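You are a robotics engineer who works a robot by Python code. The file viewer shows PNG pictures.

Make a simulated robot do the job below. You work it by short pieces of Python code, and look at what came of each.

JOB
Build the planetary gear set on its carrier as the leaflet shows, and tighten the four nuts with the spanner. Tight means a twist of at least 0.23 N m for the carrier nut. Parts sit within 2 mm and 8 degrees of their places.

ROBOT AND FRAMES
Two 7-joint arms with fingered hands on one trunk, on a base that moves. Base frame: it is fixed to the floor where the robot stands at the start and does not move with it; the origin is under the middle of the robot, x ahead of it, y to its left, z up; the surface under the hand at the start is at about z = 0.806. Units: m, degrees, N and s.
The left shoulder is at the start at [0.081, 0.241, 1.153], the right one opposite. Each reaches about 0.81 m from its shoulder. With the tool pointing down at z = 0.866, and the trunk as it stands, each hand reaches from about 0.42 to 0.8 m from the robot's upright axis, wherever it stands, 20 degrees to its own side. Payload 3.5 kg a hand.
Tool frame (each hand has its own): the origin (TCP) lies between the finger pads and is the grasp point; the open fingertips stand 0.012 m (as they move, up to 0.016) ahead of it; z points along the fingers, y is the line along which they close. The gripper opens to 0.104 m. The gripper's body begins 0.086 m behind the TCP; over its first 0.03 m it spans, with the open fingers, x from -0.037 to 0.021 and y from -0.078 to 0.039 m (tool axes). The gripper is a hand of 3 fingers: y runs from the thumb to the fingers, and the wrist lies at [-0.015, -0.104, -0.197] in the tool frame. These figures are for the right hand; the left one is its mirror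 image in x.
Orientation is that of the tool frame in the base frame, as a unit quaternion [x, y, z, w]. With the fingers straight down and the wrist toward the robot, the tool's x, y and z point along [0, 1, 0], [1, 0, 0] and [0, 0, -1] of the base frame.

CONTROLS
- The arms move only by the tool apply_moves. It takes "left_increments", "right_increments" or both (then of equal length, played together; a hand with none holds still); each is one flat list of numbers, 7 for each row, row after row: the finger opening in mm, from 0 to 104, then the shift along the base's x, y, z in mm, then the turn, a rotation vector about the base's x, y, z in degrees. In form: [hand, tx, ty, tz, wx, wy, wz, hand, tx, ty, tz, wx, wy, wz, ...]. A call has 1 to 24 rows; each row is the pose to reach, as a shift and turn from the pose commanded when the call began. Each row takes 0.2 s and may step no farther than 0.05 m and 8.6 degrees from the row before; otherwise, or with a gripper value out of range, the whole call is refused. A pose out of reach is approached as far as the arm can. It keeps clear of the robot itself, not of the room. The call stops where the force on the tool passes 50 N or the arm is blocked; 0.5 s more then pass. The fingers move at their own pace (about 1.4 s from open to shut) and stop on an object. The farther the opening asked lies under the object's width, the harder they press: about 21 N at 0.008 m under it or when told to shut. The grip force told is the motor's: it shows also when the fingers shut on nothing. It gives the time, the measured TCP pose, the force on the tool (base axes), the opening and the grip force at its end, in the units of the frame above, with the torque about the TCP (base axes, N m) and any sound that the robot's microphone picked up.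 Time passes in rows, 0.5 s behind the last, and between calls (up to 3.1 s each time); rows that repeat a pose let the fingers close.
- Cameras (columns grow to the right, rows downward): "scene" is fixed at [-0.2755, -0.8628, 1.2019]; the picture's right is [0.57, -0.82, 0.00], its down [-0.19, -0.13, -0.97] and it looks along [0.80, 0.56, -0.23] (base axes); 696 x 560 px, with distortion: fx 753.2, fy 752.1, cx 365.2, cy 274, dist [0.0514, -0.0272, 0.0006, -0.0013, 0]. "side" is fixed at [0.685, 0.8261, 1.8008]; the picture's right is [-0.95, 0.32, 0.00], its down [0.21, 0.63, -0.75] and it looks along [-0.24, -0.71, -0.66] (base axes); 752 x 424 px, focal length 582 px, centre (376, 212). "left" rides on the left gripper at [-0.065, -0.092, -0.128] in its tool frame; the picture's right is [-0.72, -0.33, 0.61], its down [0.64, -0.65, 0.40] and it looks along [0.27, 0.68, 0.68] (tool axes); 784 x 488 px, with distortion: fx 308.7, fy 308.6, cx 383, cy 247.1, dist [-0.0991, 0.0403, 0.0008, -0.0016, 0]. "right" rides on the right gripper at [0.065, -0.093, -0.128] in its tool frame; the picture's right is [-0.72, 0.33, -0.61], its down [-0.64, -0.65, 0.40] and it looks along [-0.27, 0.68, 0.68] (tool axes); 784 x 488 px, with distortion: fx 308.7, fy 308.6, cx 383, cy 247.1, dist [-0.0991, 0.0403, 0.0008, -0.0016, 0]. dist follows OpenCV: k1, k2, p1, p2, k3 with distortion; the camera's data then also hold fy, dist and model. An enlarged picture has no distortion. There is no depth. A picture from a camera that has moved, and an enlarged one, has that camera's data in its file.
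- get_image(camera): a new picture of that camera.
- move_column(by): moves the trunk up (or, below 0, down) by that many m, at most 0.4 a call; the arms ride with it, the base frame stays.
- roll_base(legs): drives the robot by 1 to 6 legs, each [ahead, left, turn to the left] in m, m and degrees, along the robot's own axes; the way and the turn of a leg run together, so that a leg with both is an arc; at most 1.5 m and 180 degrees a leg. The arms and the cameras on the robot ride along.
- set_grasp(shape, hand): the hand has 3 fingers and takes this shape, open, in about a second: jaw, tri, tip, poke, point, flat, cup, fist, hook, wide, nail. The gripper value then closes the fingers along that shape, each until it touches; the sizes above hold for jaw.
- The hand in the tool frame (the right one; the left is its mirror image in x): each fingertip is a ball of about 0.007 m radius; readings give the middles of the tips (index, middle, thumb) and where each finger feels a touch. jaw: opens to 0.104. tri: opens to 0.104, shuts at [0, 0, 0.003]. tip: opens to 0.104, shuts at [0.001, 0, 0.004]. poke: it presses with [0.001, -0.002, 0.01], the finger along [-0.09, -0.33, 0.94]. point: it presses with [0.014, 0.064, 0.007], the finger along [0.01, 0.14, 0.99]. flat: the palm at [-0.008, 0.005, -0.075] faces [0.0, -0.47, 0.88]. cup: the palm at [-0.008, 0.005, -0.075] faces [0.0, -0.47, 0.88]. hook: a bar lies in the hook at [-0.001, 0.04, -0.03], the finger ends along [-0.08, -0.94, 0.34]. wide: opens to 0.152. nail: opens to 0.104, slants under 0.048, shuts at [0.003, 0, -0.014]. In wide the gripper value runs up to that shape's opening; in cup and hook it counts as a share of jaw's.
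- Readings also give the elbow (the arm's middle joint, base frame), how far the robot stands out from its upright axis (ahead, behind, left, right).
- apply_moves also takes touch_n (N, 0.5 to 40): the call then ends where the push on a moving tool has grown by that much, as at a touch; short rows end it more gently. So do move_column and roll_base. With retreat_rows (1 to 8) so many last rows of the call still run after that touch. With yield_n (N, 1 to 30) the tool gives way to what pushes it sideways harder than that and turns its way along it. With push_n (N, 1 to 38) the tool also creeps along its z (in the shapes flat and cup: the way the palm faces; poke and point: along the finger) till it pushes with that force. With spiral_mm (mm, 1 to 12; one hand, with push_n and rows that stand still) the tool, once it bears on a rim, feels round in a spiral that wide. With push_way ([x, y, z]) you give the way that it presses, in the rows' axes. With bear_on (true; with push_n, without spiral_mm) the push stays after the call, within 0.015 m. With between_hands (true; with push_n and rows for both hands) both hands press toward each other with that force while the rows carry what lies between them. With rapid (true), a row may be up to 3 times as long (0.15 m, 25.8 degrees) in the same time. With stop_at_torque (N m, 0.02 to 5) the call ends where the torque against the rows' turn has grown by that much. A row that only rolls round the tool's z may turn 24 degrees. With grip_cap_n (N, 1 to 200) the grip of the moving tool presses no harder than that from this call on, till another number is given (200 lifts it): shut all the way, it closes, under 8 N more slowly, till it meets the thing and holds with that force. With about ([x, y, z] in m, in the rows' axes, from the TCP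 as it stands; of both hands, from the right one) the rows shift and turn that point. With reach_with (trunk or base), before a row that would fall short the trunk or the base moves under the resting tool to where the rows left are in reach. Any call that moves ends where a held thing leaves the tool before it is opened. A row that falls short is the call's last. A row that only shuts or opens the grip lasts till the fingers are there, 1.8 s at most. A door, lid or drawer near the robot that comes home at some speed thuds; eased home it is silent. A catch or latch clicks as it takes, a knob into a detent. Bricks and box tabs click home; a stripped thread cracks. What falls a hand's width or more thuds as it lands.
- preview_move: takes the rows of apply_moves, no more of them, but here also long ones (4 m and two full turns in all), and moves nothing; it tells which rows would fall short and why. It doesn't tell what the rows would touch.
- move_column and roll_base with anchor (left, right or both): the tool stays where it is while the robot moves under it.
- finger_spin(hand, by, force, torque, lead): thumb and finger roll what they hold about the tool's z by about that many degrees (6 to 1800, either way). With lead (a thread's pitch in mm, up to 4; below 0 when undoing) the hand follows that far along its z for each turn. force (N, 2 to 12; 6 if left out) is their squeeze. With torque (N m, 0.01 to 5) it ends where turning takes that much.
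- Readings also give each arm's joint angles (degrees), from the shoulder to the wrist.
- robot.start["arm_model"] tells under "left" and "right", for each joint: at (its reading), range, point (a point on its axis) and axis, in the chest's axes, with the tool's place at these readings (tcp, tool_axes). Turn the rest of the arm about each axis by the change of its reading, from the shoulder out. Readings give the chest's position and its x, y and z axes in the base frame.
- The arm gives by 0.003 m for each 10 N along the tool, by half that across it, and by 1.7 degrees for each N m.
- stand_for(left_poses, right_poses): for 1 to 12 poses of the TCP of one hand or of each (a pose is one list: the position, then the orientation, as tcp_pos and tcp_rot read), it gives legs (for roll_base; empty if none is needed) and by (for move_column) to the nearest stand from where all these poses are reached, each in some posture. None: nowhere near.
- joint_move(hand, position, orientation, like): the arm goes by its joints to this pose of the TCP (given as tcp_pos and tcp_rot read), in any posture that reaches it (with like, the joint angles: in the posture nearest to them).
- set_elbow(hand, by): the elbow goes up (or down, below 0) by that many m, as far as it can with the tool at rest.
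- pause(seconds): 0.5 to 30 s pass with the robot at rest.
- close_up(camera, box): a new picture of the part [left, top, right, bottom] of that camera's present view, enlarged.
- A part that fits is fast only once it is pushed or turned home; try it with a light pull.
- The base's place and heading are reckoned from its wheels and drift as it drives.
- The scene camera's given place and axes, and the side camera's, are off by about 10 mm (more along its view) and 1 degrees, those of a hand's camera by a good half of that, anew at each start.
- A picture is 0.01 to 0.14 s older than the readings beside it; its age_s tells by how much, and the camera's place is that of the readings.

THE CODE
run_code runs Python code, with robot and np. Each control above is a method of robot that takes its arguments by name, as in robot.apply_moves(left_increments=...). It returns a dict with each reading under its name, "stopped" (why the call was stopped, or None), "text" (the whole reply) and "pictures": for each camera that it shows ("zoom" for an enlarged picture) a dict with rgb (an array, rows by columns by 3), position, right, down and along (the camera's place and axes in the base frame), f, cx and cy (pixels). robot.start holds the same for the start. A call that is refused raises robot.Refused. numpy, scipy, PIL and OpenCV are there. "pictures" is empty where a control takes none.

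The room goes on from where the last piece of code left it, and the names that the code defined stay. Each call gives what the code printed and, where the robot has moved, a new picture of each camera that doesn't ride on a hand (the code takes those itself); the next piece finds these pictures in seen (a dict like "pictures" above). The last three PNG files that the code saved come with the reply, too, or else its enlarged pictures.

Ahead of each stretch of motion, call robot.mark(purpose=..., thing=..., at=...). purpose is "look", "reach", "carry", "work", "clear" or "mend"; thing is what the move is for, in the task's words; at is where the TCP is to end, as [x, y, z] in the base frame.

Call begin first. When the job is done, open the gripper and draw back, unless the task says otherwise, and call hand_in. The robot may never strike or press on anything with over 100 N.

Request:
begin()

```text
The code runs in /workdir/runs/start0.
clock: 0.0
left_tcp_pos: [0.4679, 0.0653, 1.2421]
left_tcp_rot: [0.707, 0.708, 0.0, 0.0]
left_wrist_force: [0.1, 0.3, 0.0]
left_ft_torque: [0.03, -0.01, 0.03]
left_opening: 0.1036
left_finger_force: 0.0
left_shape: jaw
left_fingertips: [[-0.0058, 0.058, 0.0037], [0.0104, 0.0588, 0.0033], [0.0001, -0.0595, 0.0013]]
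left_joint angles: [123.5, 18.4, -61.1, 95.4, 78.6, -115.2, 71.2]
left_elbow: [0.344, 0.3136, 1.2826]
right_tcp_pos: [0.3841, -0.417, 1.1108]
right_tcp_rot: [0.707, 0.707, -0.001, 0.0]
right_wrist_force: [-1.0, -0.4, -0.2]
right_ft_torque: [0.0, 0.01, 0.01]
right_opening: 0.1034
right_finger_force: 0.1
right_shape: jaw
right_fingertips: [[0.0063, 0.0586, 0.0035], [-0.011, 0.0589, 0.0042], [0.0004, -0.0588, 0.0019]]
right_joint angles: [45.0, 125.4, -21.8, 125.6, 110.5, -52.6, 22.1]
right_elbow: [0.0062, -0.4924, 1.3041]
trunk travel left (down, up): [-0.25, 0.504]
robot x, y, heading: [-0.0008, 0.0012, -0.2]
stands out: [0.544, 0.24, 0.382, 0.566]
chest position: [0.0603, 0.0007, 1.1567]
chest axes: [[0.9853, 0.0, -0.1709], [0.0, 1.0, 0.0], [0.1709, 0.0, 0.9853]]
at 0 s; pictures: scene, side
```

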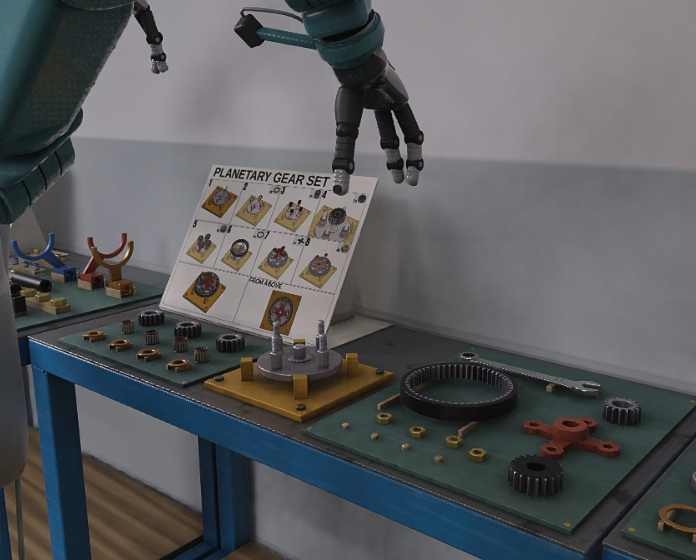

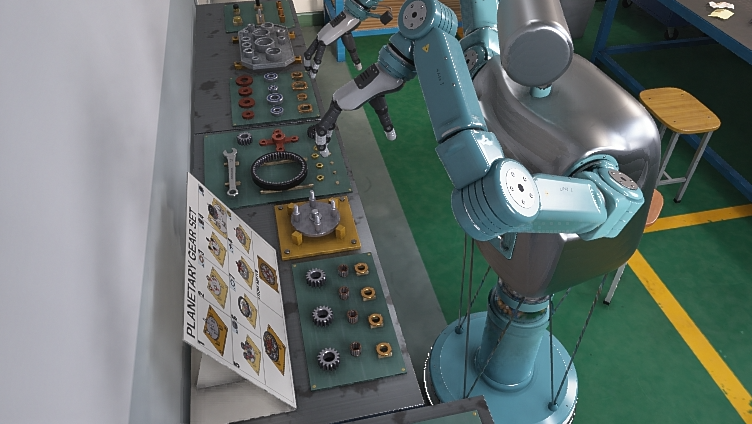

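```python
from PIL import Image
import numpy as np, cv2
def save(p,name): Image.fromarray(p['rgb']).save(name)
print(robot.start.keys())
r=robot.close_up(camera='scene',box=[150,155,390,345]); p=r['pictures']['zoom']; save(p,'a.png'); print({k:v for k,v in p.items() if k!='rgb'}, p['rgb'].shape)
r=robot.close_up(camera='scene',box=[195,175,295,255]); save(r['pictures']['zoom'],'b.png')
r=robot.close_up(camera='scene',box=[275,175,375,255]); save(r['pictures']['zoom'],'c.png')
print(r['text'])
```

```text
dict_keys(['stopped', 'text', 'clock', 'left_tcp_pos', 'left_tcp_rot', 'left_wrist_force', 'left_ft_torque', 'left_opening', 'left_finger_force', 'left_shape', 'left_fingertips', 'left_joint angles', 'left_elbow', 'right_tcp_pos', 'right_tcp_rot', 'right_wrist_force', 'right_ft_torque', 'right_opening', 'right_finger_force', 'right_shape', 'right_fingertips', 'right_joint angles', 'right_elbow', 'trunk travel left (down, up)', 'robot x, y, heading', 'stands out', 'chest position', 'chest axes', 'pictures', 'arm_model'])
{'position': array([-0.2755, -0.8628,  1.2019]), 'right': array([ 0.5708, -0.8211,  0.    ]), 'down': array([-0.1886, -0.1311, -0.9733]), 'along': array([ 0.7991,  0.5556, -0.2297]), 'f': 2194.1, 'cx': 623.7, 'cy': 350.8, 'age_s': 0.076} (562, 696, 3)
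6.97 times; it has an f, cx and cy of its own
at 0 s; pictures: a.png, b.png, c.png
```

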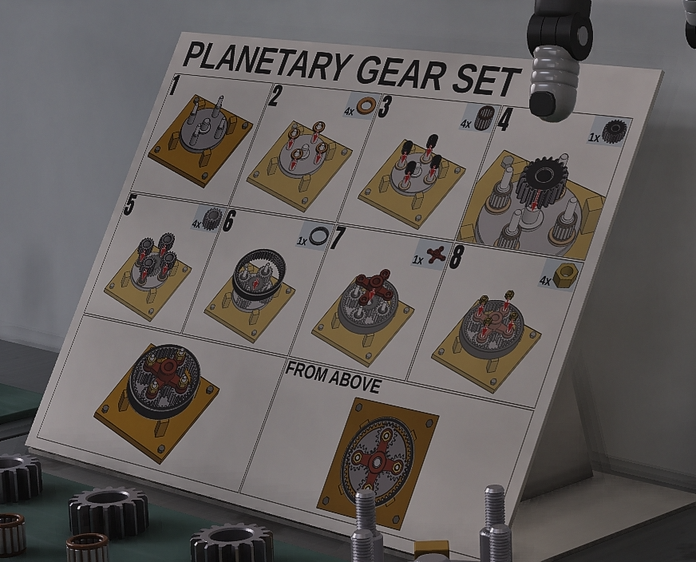

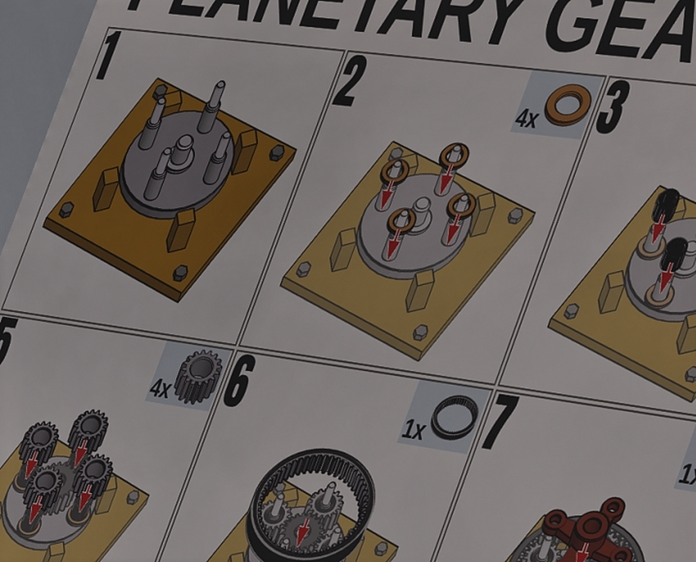

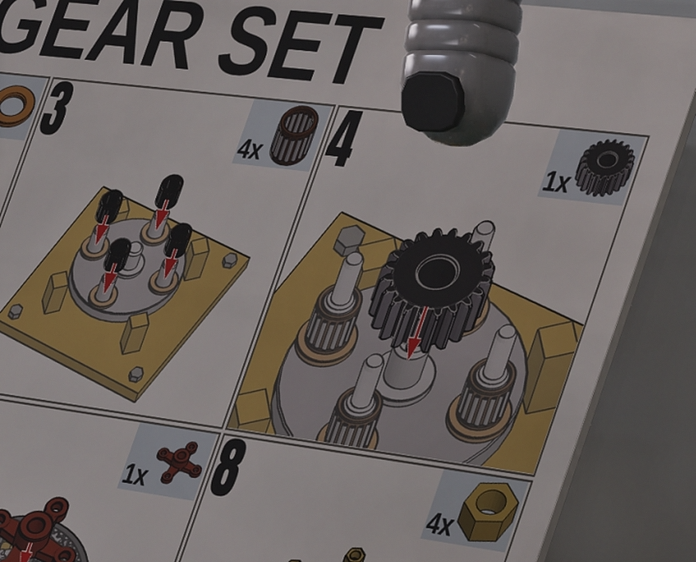

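```python
r=robot.close_up(camera='scene',box=[175,215,275,295]); save(r['pictures']['zoom'],'a.png')
r=robot.close_up(camera='scene',box=[250,225,350,305]); save(r['pictures']['zoom'],'b.png')
r=robot.close_up(camera='scene',box=[180,260,310,345]); save(r['pictures']['zoom'],'c.png')
```

```text
at 0 s; pictures: a.png, b.png, c.png
```

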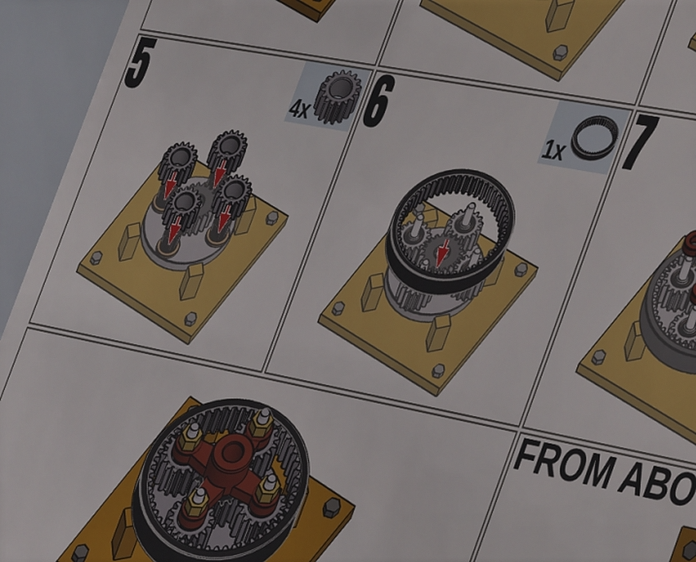

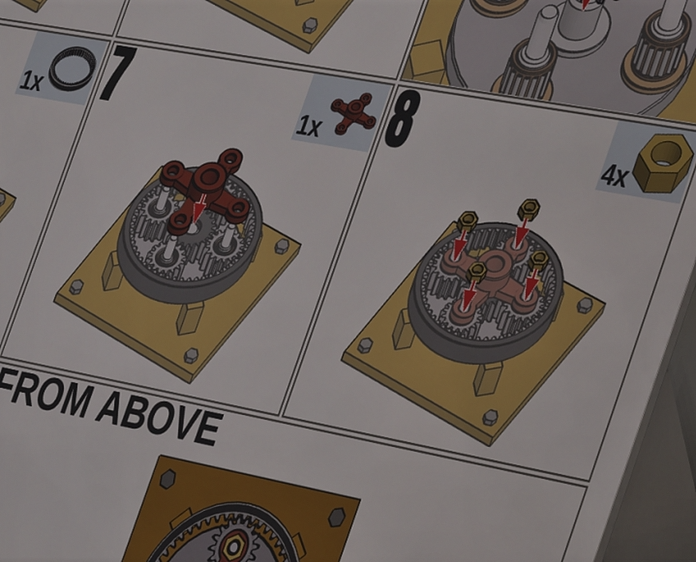

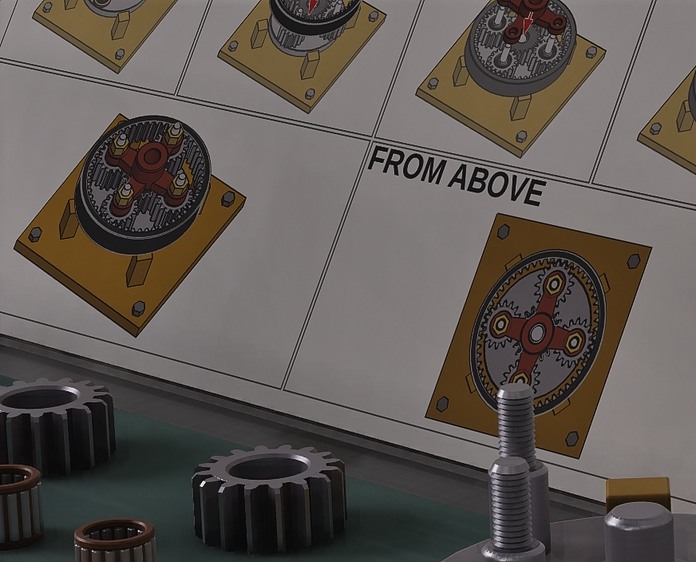

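```python
r=robot.close_up(camera='scene',box=[60,285,260,405]); Z1=r['pictures']['zoom'];save(Z1,'a.png')
r=robot.close_up(camera='scene',box=[200,305,400,435]); Z2=r['pictures']['zoom'];save(Z2,'b.png')
r=robot.close_up(camera='scene',box=[330,330,660,520]); Z3=r['pictures']['zoom'];save(Z3,'c.png')
```

```text
at 0 s; pictures: a.png, b.png, c.png
```

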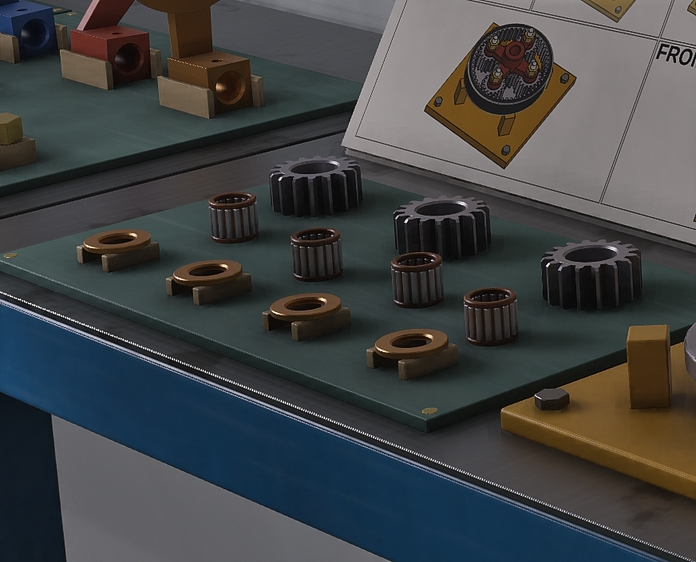

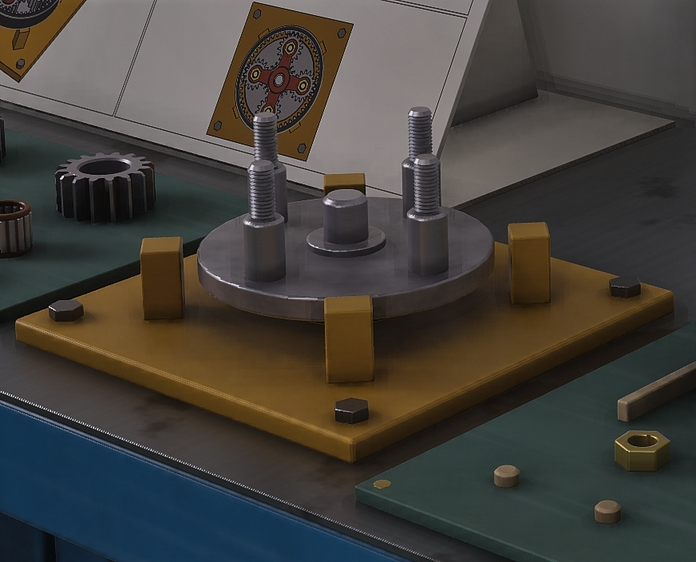

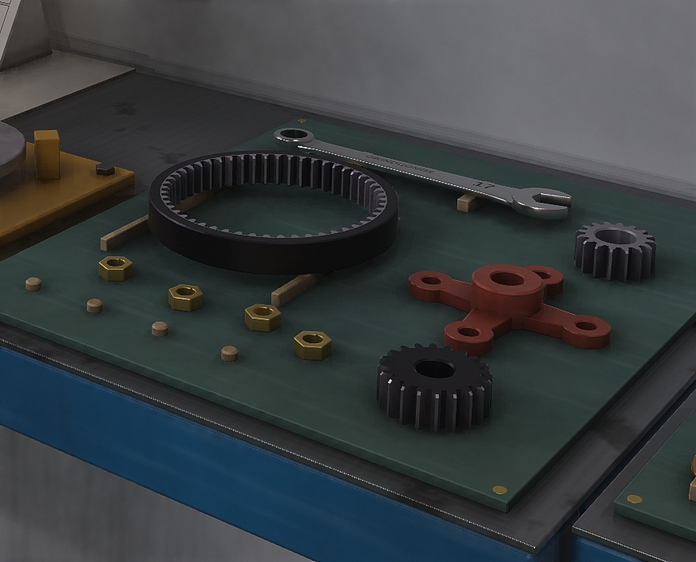

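```python
r=robot.close_up(camera='side',box=[270,250,430,390]); S1=r['pictures']['zoom'];save(S1,'a.png')
r=robot.close_up(camera='side',box=[260,180,380,270]); S2=r['pictures']['zoom'];save(S2,'b.png')
r=robot.close_up(camera='side',box=[200,115,360,210]); S3=r['pictures']['zoom'];save(S3,'c.png')
print(robot.start['arm_model'])
```

```text
{'left': {'at': [123.51, 18.43, -61.15, 95.39, 78.58, -115.17, 71.2], 'range': [[-66.0, 170.0], [-23.0, 147.0], [-147.0, 147.0], [2.0, 144.0], [-164.0, 164.0], [-115.0, 115.0], [-172.0, 172.0]], 'point': [[0.02, 0.1735, 0.0], [0.02, 0.2405, 0.0], [0.0916, 0.2691, 0.0474], [0.2576, 0.312, 0.1739], [0.2703, 0.2424, 0.2352], [0.2496, 0.0802, 0.3306], [0.2897, 0.0802, 0.2929]], 'axis': [[0.0, -1.0, 0.0], [-0.552, 0.0, 0.8338], [-0.7911, -0.3161, -0.5237], [0.6107, -0.4578, -0.6461], [0.1097, 0.857, -0.5035], [-0.6478, -0.3226, -0.6902], [-0.729, -0.0007, 0.6845]], 'slides': [False, False, False, False, False, False, False], 'tcp': [0.3861, 0.0652, 0.154], 'tool_axes': [[-0.0007, 1.0, 0.0003], [0.9854, 0.0007, 0.1702], [0.1702, 0.0004, -0.9854]]}, 'right': {'at': [45.03, 125.43, -21.79, 125.59, 110.49, -52.62, 22.08], 'range': [[-66.0, 170.0], [-23.0, 147.0], [-147.0, 147.0], [2.0, 144.0], [-164.0, 164.0], [-115.0, 115.0], [-172.0, 172.0]], 'point': [[0.02, -0.1735, 0.0], [0.02, -0.2405, 0.0], [-0.0171, -0.3142, 0.0371], [-0.0787, -0.4924, 0.1363], [0.0106, -0.4884, 0.1641], [0.1898, -0.4318, 0.1872], [0.2299, -0.4318, 0.1496]], 'axis': [[0.0, -1.0, 0.0], [-0.7068, 0.0, -0.7075], [-0.4101, -0.8148, 0.4097], [-0.2728, 0.5383, 0.7974], [0.9464, 0.2991, 0.1219], [0.2575, -0.9265, 0.2745], [0.7295, 0.0001, -0.684]], 'slides': [False, False, False, False, False, False, False], 'tcp': [0.3264, -0.4167, 0.0107], 'tool_axes': [[-0.0004, 1.0, -0.0003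], [0.9853, 0.0004, 0.171], [0.171, -0.0002, -0.9853]]}}
at 0 s; pictures: a.png, b.png, c.png
```

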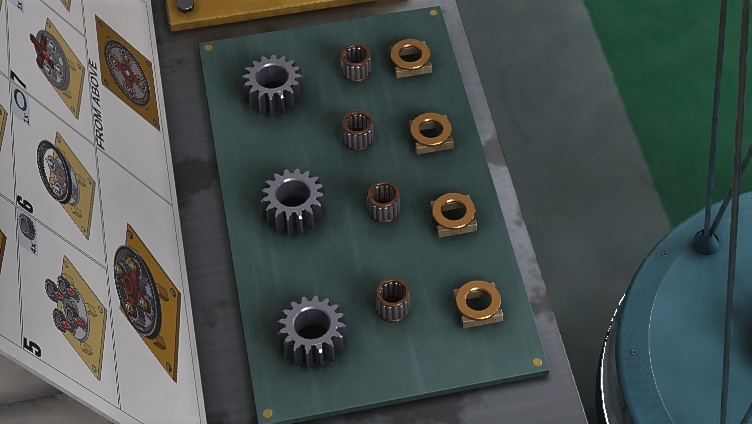

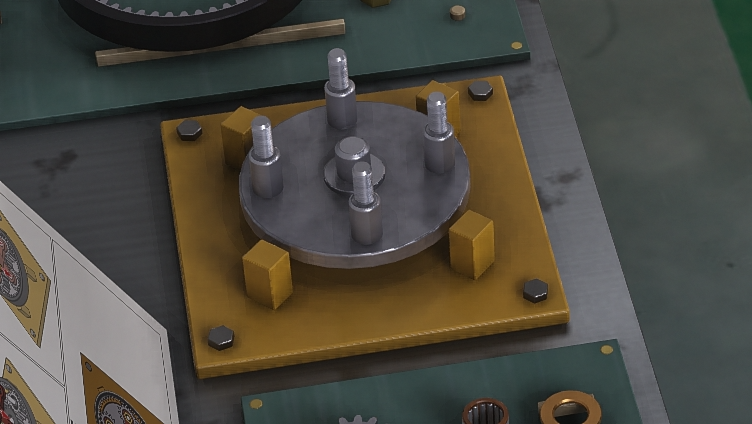

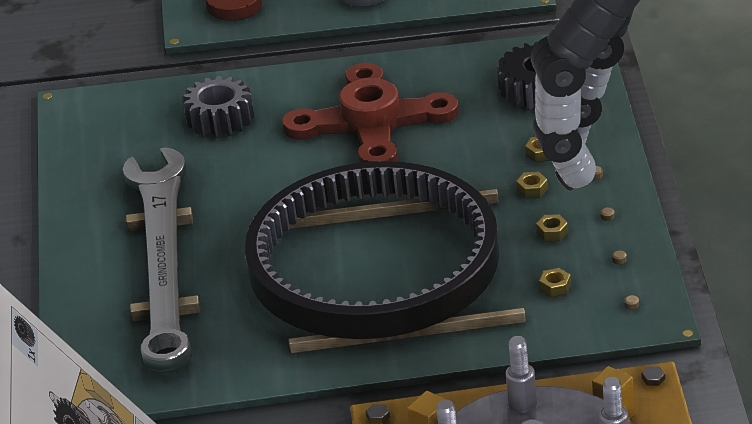

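```python
L0=robot.get_image(camera='left')['pictures']['left']; save(L0,'a.png')
R0=robot.get_image(camera='right')['pictures']['right']; save(R0,'b.png')
for p in (L0,R0, robot.start['pictures']['scene'],robot.start['pictures']['side']): print({k:v for k,v in p.items() if k!='rgb'})
```

```text
{'position': array([3.7550e-01, 4.0000e-04, 1.3719e+00]), 'right': array([-0.3268, -0.7189, -0.6135]), 'down': array([-0.6535,  0.6408, -0.4028]), 'along': array([ 0.6826,  0.2693, -0.6793]), 'f': 308.7, 'cx': 383.0, 'cy': 247.1, 'fy': 308.6, 'dist': array([-0.0991,  0.0403,  0.0008, -0.0016,  0.    ]), 'model': 'radial', 'age_s': 0.026}
{'position': array([ 0.2937, -0.3523,  1.2397]), 'right': array([ 0.3276, -0.7186,  0.6134]), 'down': array([-0.6513, -0.6421, -0.4043]), 'along': array([ 0.6844, -0.2671, -0.6784]), 'f': 308.7, 'cx': 383.0, 'cy': 247.1, 'fy': 308.6, 'dist': array([-0.0991,  0.0403,  0.0008, -0.0016,  0.    ]), 'model': 'radial', 'age_s': 0.038}
{'position': array([-0.2755, -0.8628,  1.2019]), 'right': array([ 0.5708, -0.8211,  0.    ]), 'down': array([-0.1886, -0.1311, -0.9733]), 'along': array([ 0.7991,  0.5556, -0.2297]), 'f': 753.2, 'cx': 365.2, 'cy': 274.0, 'fy': 752.1, 'dist': array([ 0.0514, -0.0272,  0.0006, -0.0013,  0.    ]), 'model': 'radial', 'age_s': 0.076}
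{'position': array([0.685 , 0.8261, 1.8008]), 'right': array([-0.9485,  0.3167,  0.    ]), 'down': array([ 0.2091,  0.6263, -0.751 ]), 'along': array([-0.2378, -0.7123, -0.6603]), 'f': 582.5, 'cx': 376.0, 'cy': 212.0, 'age_s': 0.071}
at 0 s; pictures: a.png, b.png
```

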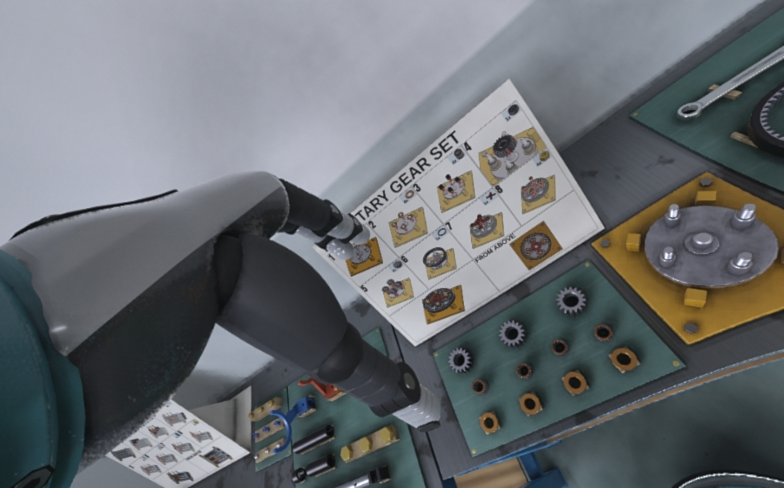

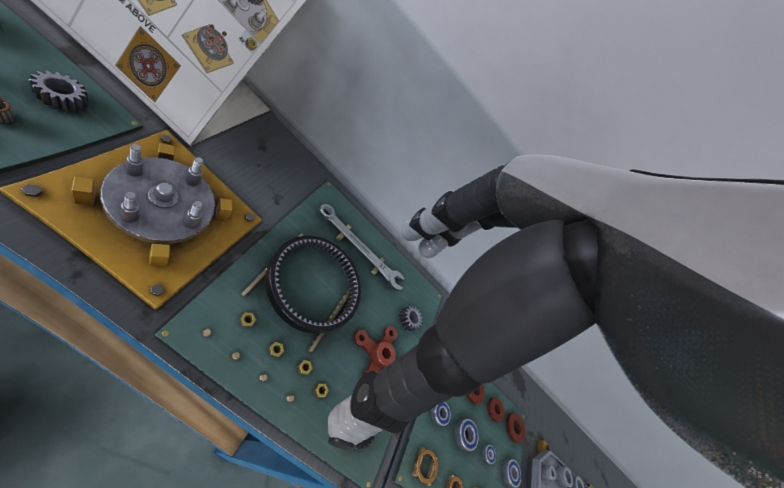

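```python
lib = r'''
import numpy as np, cv2
from PIL import Image, ImageDraw
from scipy.spatial.transform import Rotation as Rot
from scipy.optimize import least_squares
np.set_printoptions(precision=4,suppress=True,linewidth=160)
def save(p,name):
    Image.fromarray(p['rgb'] if isinstance(p,dict) else p).save(name)
def camR(p):
    M=np.array([p['right'],p['down'],p['along']],float).T
    U,S,Vt=np.linalg.svd(M); return U@Vt
def Kd(p):
    K=np.array([[p['f'],0,p['cx']],[0,p.get('fy',p['f']),p['cy']],[0,0,1.]])
    return K,np.array(p.get('dist',np.zeros(5)),float)
def norm_pt(p,uv):
    K,d=Kd(p)
    uv=np.array(uv,float).reshape(-1,1,2)
    return cv2.undistortPointsIter(uv,K,d,None,None,(3,50,1e-10)).reshape(-1,2)
def ray0(p,uv):
    n=norm_pt(p,uv)[0]; d=camR(p)@np.array([n[0],n[1],1]); return np.array(p['position'],float),d/np.linalg.norm(d)
def tri(rays):
    A=np.zeros((3,3));b=np.zeros(3)
    for o,d in rays:
        M=np.eye(3)-np.outer(d,d);A+=M;b+=M@o
    x=np.linalg.solve(A,b)
    return x,np.array([np.linalg.norm(np.cross(x-o,d)) for o,d in rays])
def onz(r,z):
    o,d=r; return o+d*(z-o[2])/d[2]
def proj0(p,X,pose=None):
    X=np.array(X,float).reshape(-1,3)
    o,R=pose if pose is not None else (np.array(p['position']),camR(p))
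    K,d=Kd(p)
    Xc=(X-o)@R
    x=Xc[:,0]/Xc[:,2];y=Xc[:,1]/Xc[:,2];r2=x*x+y*y
    k=1+d[0]*r2+d[1]*r2*r2+d[4]*r2**3
    xd=x*k+2*d[2]*x*y+d[3]*(r2+2*x*x); yd=y*k+d[2]*(r2+2*y*y)+2*d[3]*x*y
    return np.c_[K[0,0]*xd+K[0,2],K[1,1]*yd+K[1,2]]
'''
open('lib.py','w').write(lib); exec(lib)
SC=robot.start['pictures']['scene']; SD=robot.start['pictures']['side']
pts={
'center':[(Z2,(345,199)),(S2,(352,146)),(L0,(703,239)),(R0,(165,189))],
'bolt_nr':[(Z2,(351,405)),(S2,(481,88)),(R0,(156,290))],
'bolt_nl':[(Z2,(65,306)),(S2,(536,287)),(L0,(691,327)),(R0,(32,190))],
'bolt_fr':[(Z2,(625,284)),(S2,(189,128)),(R0,(248,216))],
'w1':[(Z1,(412,341)),(S1,(410,52)),(L0,(624,358))],
'w4':[(Z1,(117,240)),(S1,(477,299)),(L0,(489,422))],
'g1':[(Z1,(591,255)),(S1,(272,75)),(L0,(572,300)),(R0,(58,86))],
'g3':[(Z1,(316,168)),(S1,(312,321)),(L0,(459,361))],
'g4':[(Z3,(615,236)),(S3,(217,95)),(R0,(413,317))],
'spider':[(Z3,(507,277)),(S3,(369,93)),(R0,(386,354))],
'sun':[(Z3,(434,367))],
'nut1':[(Z3,(115,262)),(S3,(555,276)),(R0,(248,319))],
'spring':[(Z3,(293,133)),(S3,(164,343)),(L0,(689,110)),(R0,(327,210))],
}
for k,v in pts.items():
    if len(v)>1: print(k,*tri([ray0(p,u) for p,u in v]))
```

```text
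center [ 0.4959 -0.214   0.8681] [0.0069 0.0123 0.0115 0.0008]
bolt_nr [ 0.4046 -0.2918  0.8297] [0.0059 0.005  0.0059]
bolt_nl [ 0.4247 -0.1285  0.8264] [0.0071 0.0111 0.0114 0.0011]
bolt_fr [ 0.5618 -0.3051  0.8315] [0.0072 0.006  0.0064]
w1 [ 0.4335 -0.0398  0.8289] [0.0082 0.0103 0.0104]
w4 [0.4542 0.1817 0.8271] [0.0094 0.0076 0.0093]
g1 [ 0.536  -0.0407  0.8392] [0.008  0.0093 0.0091 0.0024]
g3 [0.5617 0.172  0.8387] [0.0088 0.0075 0.0081]
g4 [ 0.6031 -0.6272  0.8462] [0.0073 0.0087 0.0087]
spider [ 0.5096 -0.5983  0.8476] [0.0065 0.0078 0.0078]
nut1 [ 0.4376 -0.3954  0.8313] [0.0066 0.0063 0.0069]
spring [ 0.6734 -0.385   0.8393] [0.0073 0.0133 0.0118 0.001 ]
at 0 s; pictures: none, as the robot has not moved
```

```python
lib2 = r'''
CAL={c:np.zeros(6) for c in ('scene','side','left','right')}
def pose(p,cal=None):
    d=(cal or CAL)[p['cam']]; R=camR(p)
    return np.array(p['position'],float)+R@d[:3], R@Rot.from_rotvec(d[3:]).as_matrix()
def proj(p,X,cal=None): return proj0(p,X,pose(p,cal))
def ray(p,uv,cal=None):
    o,R=pose(p,cal); n=norm_pt(p,uv)[0]; d=R@np.array([n[0],n[1],1]); return o,d/np.linalg.norm(d)
SIZE={'scene':(696,560),'side':(752,424),'left':(784,488),'right':(784,488)}
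def img(cam):
    r=robot.get_image(camera=cam); p=r['pictures'][cam]; p['cam']=cam; return p
def zbox(cam,box):
    r=robot.close_up(camera=cam,box=[int(round(b)) for b in box]); p=r['pictures']['zoom']; p['cam']=cam; return p
def zoom(full,X,k=6):
    cam=full['cam']; W,H=SIZE[cam]; u,v=proj(full,X)[0]; w=W/k;h=H/k
    l=min(max(u-w/2,0),W-w); t=min(max(v-h/2,0),H-h)
    return zbox(cam,[l,t,l+w,t+h])
def crop(p,uv,half=40,s=3,marks=None,label=''):
    u,v=uv; l=int(round(u-half)); t=int(round(v-half))
    im=Image.fromarray(p['rgb']).crop((l,t,l+2*half,t+2*half)).resize((2*half*s,2*half*s),Image.BICUBIC)
    d=ImageDraw.Draw(im)
    for m in (marks if marks is not None else []):
        x=(m[0]-l+.5)*s-.5;y=(m[1]-t+.5)*s-.5
        d.line([x-4,y,x+4,y],fill=(255,0,0));d.line([x,y-4,x,y+4],fill=(255,0,0))
    d.text((2,2),label,fill=(255,255,0))
    return im
def montage(ims,cols,name):
    w=max(i.size[0] for i in ims);h=max(i.size[1] for i in ims); rows=(len(ims)+cols-1)//cols
    M=Image.new('RGB',(w*cols,h*rows))
    for i,im in enumerate(ims): M.paste(im,((i%cols)*w,(i//cols)*h))
    M.save(name)
def bundle(obs,known={},prior=None,verbose=True,sig_tool=None):
    names=[k for k in obs if k not in known]; cams=list(CAL)
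    X0=[tri([ray(p,u) for p,u,s in obs[k]])[0] for k in names]
    x0=np.r_[np.concatenate([CAL[c] for c in cams]),np.concatenate(X0)]
    sg={'scene':[.01,.01,.015]+[np.radians(.8)]*3,'side':[.01,.01,.015]+[np.radians(.8)]*3,'left':[.004,.004,.006]+[np.radians(.5)]*3,'right':[.004,.004,.006]+[np.radians(.5)]*3}
    def un(x):
        cal={c:x[6*i:6*i+6] for i,c in enumerate(cams)}
        P={k:x[24+3*i:27+3*i] for i,k in enumerate(names)}; P.update(known); return cal,P
    def f(x):
        cal,P=un(x); r=[]
        for k,v in obs.items():
            for p,u,s in v: r+=list((proj(p,P[k],cal)[0]-np.array(u))/s)
        for c in cams: r+=list(cal[c]/np.array(sg[c]))
        if prior: r+=list(prior(P,cal))
        return np.array(r)
    s=least_squares(f,x0,loss='soft_l1',x_scale=.01)
    cal,P=un(s.x)
    if verbose:
        for k,v in obs.items(): print(k,P[k],[(p['cam'][:2],tuple(np.round(proj(p,P[k],cal)[0]-np.array(u),1).tolist())) for p,u,_ in v])
        for c in cams: print(c,cal[c][:3]*1000,np.degrees(cal[c][3:]))
    return cal,P
'''
open('lib2.py','w').write(lib2); exec(lib2)
for p in (SC,Z1,Z2,Z3): p['cam']='scene'
for p in (SD,S1,S2,S3): p['cam']='side'
L0['cam']='left';R0['cam']='right'
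pts.update({
'dL_nr':[(Z1,(430,410)),(S1,(434,13)),(L0,(676,364))],
'dL_nl':[(Z1,(9,255)),(S1,(537,362)),(L0,(473,450))],
'dL_fr':[(S1,(208,47)),(L0,(587,265)),(R0,(134,124))],
'dL_fl':[(S1,(267,413)),(L0,(436,354))],
'dR_nl':[(Z2,(382,484)),(S3,(687,333)),(R0,(165,333))],
'dR_nr':[(Z3,(500,490)),(R0,(368,479))],
'dR_fl':[(Z3,(301,121)),(L0,(637,116)),(R0,(328,187))],
'dR_fr':[(S3,(47,96)),(R0,(441,294))],
})
obs={k:[(p,u,1.0 if p in (L0,R0) else 2) if False else (p,u,1.0 if p['cam'] in ('left','right') else 2) for p,u in v] for k,v in pts.items() if len(v)>1}
cal,P=bundle(obs)
CAL.update(cal)
```

```text
center [ 0.5004 -0.2149  0.8646] [('sc', (0.3, -0.0)), ('si', (0.0, 0.5)), ('le', (0.1, -0.8)), ('ri', (-0.6, -0.0))]
bolt_nr [ 0.4139 -0.2869  0.824 ] [('sc', (-0.9, 0.5)), ('si', (-0.5, -0.7)), ('ri', (0.3, -0.2))]
bolt_nl [ 0.4287 -0.1285  0.8235] [('sc', (1.0, 0.1)), ('si', (-1.0, -0.3)), ('le', (-0.1, 0.6)), ('ri', (-0.4, 0.1))]
bolt_fr [ 0.5728 -0.3009  0.8242] [('sc', (-0.6, -0.3)), ('si', (0.0, 0.6)), ('ri', (0.8, 0.4))]
w1 [ 0.4369 -0.0393  0.8255] [('sc', (0.4, -0.1)), ('si', (-0.1, 0.1)), ('le', (0.0, 0.4))]
w4 [0.4573 0.1848 0.8241] [('sc', (0.9, 0.0)), ('si', (1.1, 0.0)), ('le', (-0.2, 0.2))]
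g1 [ 0.5413 -0.0396  0.8349] [('sc', (-1.2, -0.4)), ('si', (1.2, -0.4)), ('le', (-0.8, 0.0)), ('ri', (0.7, 0.4))]
g3 [0.5669 0.1752 0.8343] [('sc', (-1.0, 0.1)), ('si', (0.0, 0.1)), ('le', (0.2, -1.4))]
g4 [ 0.6146 -0.6263  0.8374] [('sc', (-0.1, -0.1)), ('si', (0.3, 0.7)), ('ri', (0.5, 0.0))]
spider [ 0.5199 -0.5962  0.8397] [('sc', (0.1, 0.3)), ('si', (0.7, 0.0)), ('ri', (0.3, -0.4))]
nut1 [ 0.4471 -0.3913  0.8247] [('sc', (0.3, -0.4)), ('si', (-0.1, 0.3)), ('ri', (-0.2, 0.2))]
spring [ 0.6802 -0.3868  0.8341] [('sc', (0.5, -0.2)), ('si', (0.6, -0.1)), ('le', (-0.2, 0.5)), ('ri', (0.5, -0.0))]
dL_nr [ 0.4043 -0.084   0.8149] [('sc', (-1.2, 0.6)), ('si', (-0.4, -1.2)), ('le', (-0.2, -0.8))]
dL_nl [0.434  0.236  0.8139] [('sc', (1.2, -0.4)), ('si', (0.3, 0.6)), ('le', (0.3, 0.8))]
dL_fr [ 0.5792 -0.0999  0.8146] [('si', (-0.1, 0.6)), ('le', (0.5, -0.2)), ('ri', (-0.1, -0.3))]
dL_fl [0.6086 0.219  0.8146] [('si', (-0.5, -0.1)), ('le', (0.0, 0.4))]
dR_nl [ 0.383  -0.3262  0.8154] [('sc', (0.0, -0.0)), ('si', (-0.2, 0.0)), ('ri', (-0.1, 0.1))]
dR_nr [ 0.3586 -0.6529  0.8134] [('sc', (0.7, -0.4)), ('ri', (-0.7, 0.1))]
dR_fl [ 0.7463 -0.3598  0.8178] [('sc', (-0.0, 1.2)), ('le', (0.4, -0.4)), ('ri', (-0.2, -1.6))]
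dR_fr [ 0.721  -0.6842  0.822 ] [('si', (-0.5, -0.9)), ('ri', (-1.2, 0.2))]
scene [-0.9607 -3.2976  5.4263] [0.024  0.222  0.2687]
side [ 1.8731  5.6317 -3.7978] [-0.3045 -0.3579 -0.5949]
left [ 0.0006 -1.5777 -8.7415] [-0.0643  0.1632 -0.2719]
right [-1.5413  0.4092  4.1256] [-0.0643  0.201   0.4956]
at 0 s; pictures: none, as the robot has not moved
```

```python
def dot_centroid(p,uv,half=25):
    u,v=uv; H,W=p['rgb'].shape[:2]
    l=int(max(u-half,0));t=int(max(v-half,0)); a=p['rgb'][t:int(v+half),l:int(u+half)].astype(float)
    if a.size==0: return None
    s=cv2.GaussianBlur(a[...,0]-a[...,2],(0,0),0.8)
    bg=np.median(s); mx=s.max()
    if mx-bg<15: return None
    m=(s>(bg+mx)/2).astype(np.uint8); n,lab,st,c=cv2.connectedComponentsWithStats(m)
    i=1+np.argmin([np.hypot(c[j][0]+l-u,c[j][1]+t-v) if st[j,4]>5 else 1e9 for j in range(1,n)])
    md=cv2.dilate((lab==i).astype(np.uint8),np.ones((5,5)))
    w=np.clip((s-bg)/(mx-bg)*1.6-0.3,0,1)*md
    yy,xx=np.mgrid[:s.shape[0],:s.shape[1]]
    return np.array([(w*xx).sum()/w.sum()+l,(w*yy).sum()/w.sum()+t])
def inview(full,X,m=3):
    u,v=proj(full,X)[0]; W,H=SIZE[full['cam']]; o,R=pose(full); c=(np.array(X)-o)@R
    return c[2]>0 and m<u<W-m and m<v<H-m and np.hypot(c[0],c[1])/c[2]<1.7
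OBS={}
ims=[]
for k in [k for k in P if k.startswith('d')]:
    for full in (SC,SD,L0,R0):
        if not inview(full,P[k]): continue
        z=zoom(full,P[k]); uv=proj(z,P[k])[0]; c=dot_centroid(z,uv)
        ims.append(crop(z,uv,30,2,[c] if c is not None else [],k+' '+full['cam']))
        if c is not None: OBS.setdefault(k,[]).append((z,c,1.0))
montage(ims,7,'a.png')
```

```text
at 0 s; pictures: a.png
```

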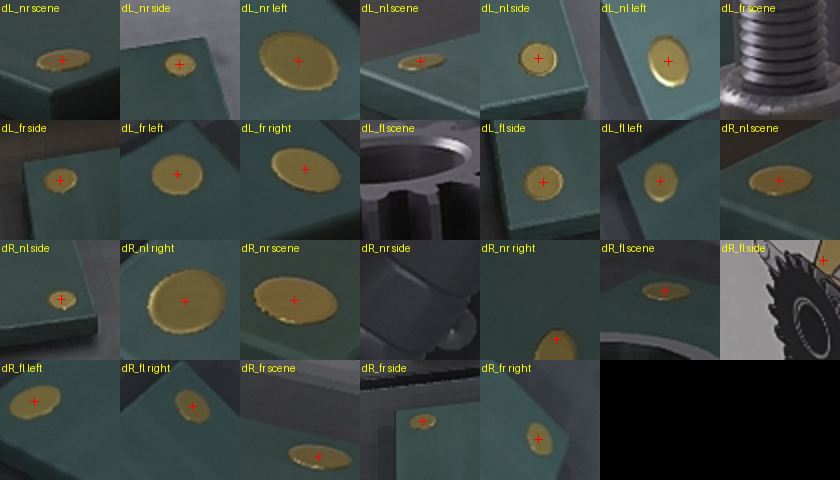

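```python
OBS['dR_fl']=[o for o in OBS['dR_fl'] if o[0]['cam']!='side']
OBS['dR_nr']=[o for o in OBS['dR_nr'] if o[0]['cam']!='right']+[(R0,(368,479),1.5)]
for k in ('center','bolt_nr','bolt_nl','bolt_fr','w1','w4','g1','g3','g4','spider','nut1','spring'): OBS[k]=obs[k]
DOTS=[k for k in OBS if k.startswith('d')]
def prior(P,cal):
    z=np.array([P[k][2] for k in DOTS]); return (z-z.mean())/0.0002
cal,P=bundle(OBS,prior=prior); CAL.update(cal)
C=P['center']
zs=[zoom(SC,C,5),zoom(SD,C,6),zoom(L0,C,4),zoom(R0,C,4)]
save(zs[0],'a.png');save(zs[2],'b.png');save(zs[3],'c.png')
```

```text
dL_nr [ 0.4019 -0.0812  0.8122] [('sc', (-0.2, 0.1)), ('si', (0.2, -0.1)), ('le', (-0.0, -0.2))]
dL_nl [0.4303 0.2387 0.8122] [('sc', (0.2, -0.1)), ('si', (0.1, 0.1)), ('le', (0.1, 0.1))]
dL_fr [ 0.5773 -0.0968  0.8122] [('si', (-0.2, -0.1)), ('le', (-0.1, -0.0)), ('ri', (-0.2, 0.1))]
dL_fl [0.6056 0.2231 0.8122] [('si', (-0.1, -0.2)), ('le', (-0.1, 0.1))]
dR_nl [ 0.3804 -0.3244  0.8122] [('sc', (0.2, 0.1)), ('si', (-0.1, -0.1)), ('ri', (-0.2, -0.1))]
dR_nr [ 0.3514 -0.6541  0.8121] [('sc', (0.0, -0.2)), ('ri', (-0.1, 4.7))]
dR_fl [ 0.7498 -0.3572  0.8122] [('sc', (0.0, 0.0)), ('le', (0.1, 0.2)), ('ri', (0.2, -0.2))]
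dR_fr [ 0.7206 -0.687   0.8122] [('sc', (0.2, 0.0)), ('si', (0.0, -0.0)), ('ri', (-0.5, -0.1))]
center [ 0.4986 -0.2126  0.8613] [('sc', (-0.3, -0.1)), ('si', (0.1, 1.1)), ('le', (0.3, -1.0)), ('ri', (-0.1, -0.1))]
bolt_nr [ 0.4116 -0.2848  0.8207] [('sc', (-1.2, 0.4)), ('si', (-0.2, -0.5)), ('ri', (0.7, -0.2))]
bolt_nl [ 0.4261 -0.1259  0.8207] [('sc', (0.6, -0.2)), ('si', (-0.7, 0.1)), ('le', (0.1, 0.7)), ('ri', (-0.1, 0.0))]
bolt_fr [ 0.5714 -0.299   0.82  ] [('sc', (-1.0, -0.3)), ('si', (-0.1, 0.6)), ('ri', (1.3, 0.5))]
w1 [ 0.4342 -0.0366  0.823 ] [('sc', (0.5, -0.3)), ('si', (-0.1, 0.4)), ('le', (0.1, 0.5))]
w4 [0.4542 0.188  0.8222] [('sc', (0.8, -0.1)), ('si', (0.7, 0.2)), ('le', (-0.0, 0.2))]
g1 [ 0.5389 -0.0369  0.8319] [('sc', (-1.8, -0.4)), ('si', (1.5, -0.2)), ('le', (-0.7, -0.0)), ('ri', (1.1, 0.4))]
g3 [0.5644 0.1784 0.8318] [('sc', (-1.2, -0.0)), ('si', (-0.2, 0.2)), ('le', (0.3, -1.5))]
g4 [ 0.6144 -0.626   0.8316] [('sc', (-0.6, 0.4)), ('si', (-0.2, -0.0)), ('ri', (0.5, 0.0))]
spider [ 0.5192 -0.5957  0.8344] [('sc', (-0.3, 0.7)), ('si', (0.3, -0.5)), ('ri', (0.3, -0.5))]
nut1 [ 0.4453 -0.3896  0.8207] [('sc', (0.0, -0.3)), ('si', (-0.0, 0.3)), ('ri', (0.0, 0.2))]
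spring [ 0.6796 -0.3847  0.8287] [('sc', (-0.5, 0.2)), ('si', (0.4, 0.7)), ('le', (-0.0, -0.4)), ('ri', (0.6, -0.0))]
scene [-1.6342 -4.0139  0.3431] [-0.1858  0.1678  0.5561]
side [ 1.8094  1.8103 -9.0178] [-0.5542 -0.2345 -0.9331]
left [ 0.8939 -2.7071 -7.678 ] [-0.5674  0.1127  0.0044]
right [-3.4845 -0.2798  4.0935] [-0.2857 -0.0746  0.3534]
at 0 s; pictures: a.png, b.png, c.png
```

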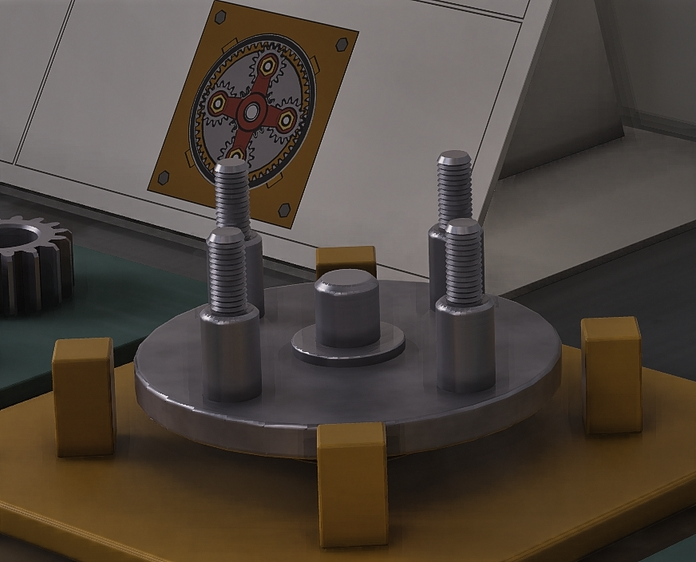

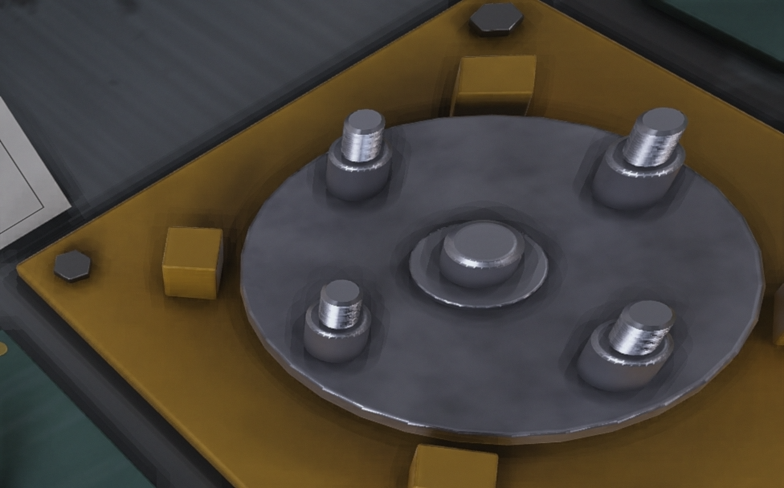

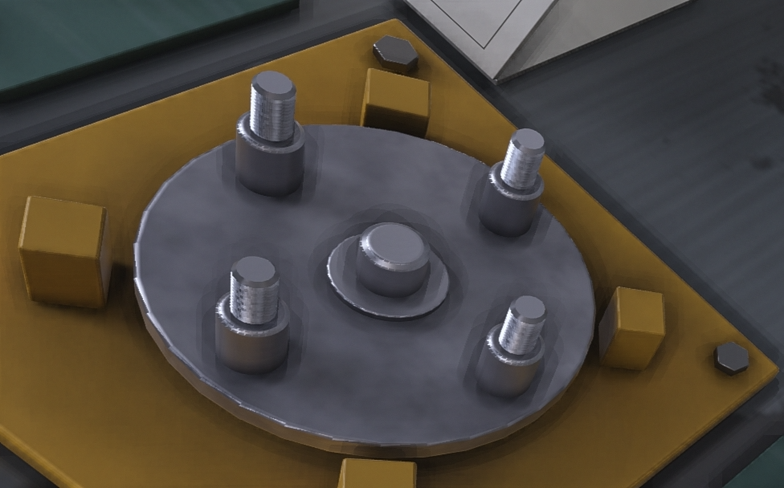

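```python
OBS['pN']=[(zs[0],(225.5,232.5),1),(zs[2],(649,313),1),(zs[3],(254,270),1)]
OBS['pL']=[(zs[0],(232,163.5),1),(zs[2],(341.5,291),1),(zs[3],(273,84),1)]
OBS['pR']=[(zs[0],(463.5,224),1),(zs[2],(662,120.5),1),(zs[3],(528,307),1)]
OBS['pF']=[(zs[0],(454.5,155.5),1),(zs[2],(365,120),1),(zs[3],(527,139),1)]
OBS['center']=[(zs[0],(347,277),1),(zs[2],(484,241),1),(zs[3],(393.5,242.5),1)]
cal,P=bundle(OBS,prior=prior,verbose=False); CAL.update(cal)
for k in ('pN','pL','pR','pF','center'): print(k,P[k],np.linalg.norm((P[k]-P['center'])[:2]),np.degrees(np.arctan2(*(P[k]-P['center'])[1::-1])),[proj(p,P[k])[0]-u for p,u,s in OBS[k]])
def circ(c,r,n=72,R=None):
    t=np.linspace(0,2*np.pi,n+1); q=np.c_[r*np.cos(t),r*np.sin(t),0*t]
    return np.array(c)+(q if R is None else q@R.T)
def overlay(p,curves,name=None,s=1,box=None,col=(255,0,0),dots=True,gain=1.0):
    a=np.clip(p['rgb'].astype(float)*gain,0,255).astype(np.uint8)
    im=Image.fromarray(a); l=t=0
    if box is not None: l,t=int(box[0]),int(box[1]); im=im.crop([int(b) for b in box])
    im=im.resize((int(im.size[0]*s),int(im.size[1]*s)),Image.BICUBIC); d=ImageDraw.Draw(im)
    cols=[(255,0,0),(0,255,0),(0,255,255),(255,0,255),(255,255,0)]
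    for i,c in enumerate(curves):
        uv=(proj(p,c)-[l,t]+.5)*s-.5
        if len(uv)==1:
            x,y=uv[0]; d.line([x-4,y,x+4,y],fill=cols[i%5]); d.line([x,y-4,x,y+4],fill=cols[i%5])
        else:
            for x,y in uv: d.point((x+.5,y+.5),fill=cols[i%5])
    if name: im.save(name)
    return im
c=P['center'].copy()
def at(p,z): return np.array([p[0],p[1],z])
cur=[circ(at(c,.8395),.060,200)]
for k in ('pN','pR'): cur+=[circ(at(P[k],.8395),.008),circ(at(P[k],.8635),.008),circ(P[k],.004)]
overlay(zs[0],cur,'a.png',s=1.5,gain=1.5)
za=zoom(SC,(P['w1']+[0.02,0.02,0]),6); save(za,'b.png')
zb=zoom(L0,(P['w1']+[0.04,0.02,0]),5); save(zb,'c.png')
```

```text
pN [ 0.454  -0.2078  0.8882] 0.04494472459261245 174.9688814491913 [array([0.9152, 0.0025]), array([0.114 , 0.3834]), array([-0.2631, -0.2601])]
pL [ 0.5029 -0.1671  0.888 ] 0.04487195428797031 84.75899958357321 [array([-0.3271,  0.3995]), array([ 0.2113, -0.1644]), array([ 0.2364, -0.4737])]
pR [ 0.4949 -0.2566  0.8881] 0.04501929642725236 -94.96226631962062 [array([-0.4032, -0.0026]), array([-0.2448, -0.819 ]), array([-0.1778,  0.5243])]
pF [ 0.5434 -0.2157  0.8882] 0.0448270405631429 -5.127588837959238 [array([-0.6423, -0.1002]), array([-0.1346,  0.0703]), array([0.615 , 0.3058])]
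center [ 0.4988 -0.2117  0.8637] 0.0 0.0 [array([-0.6011, -0.4332]), array([-0.2024,  0.6673]), array([1.2176, 0.5805])]
at 0 s; pictures: a.png, b.png, c.png
```

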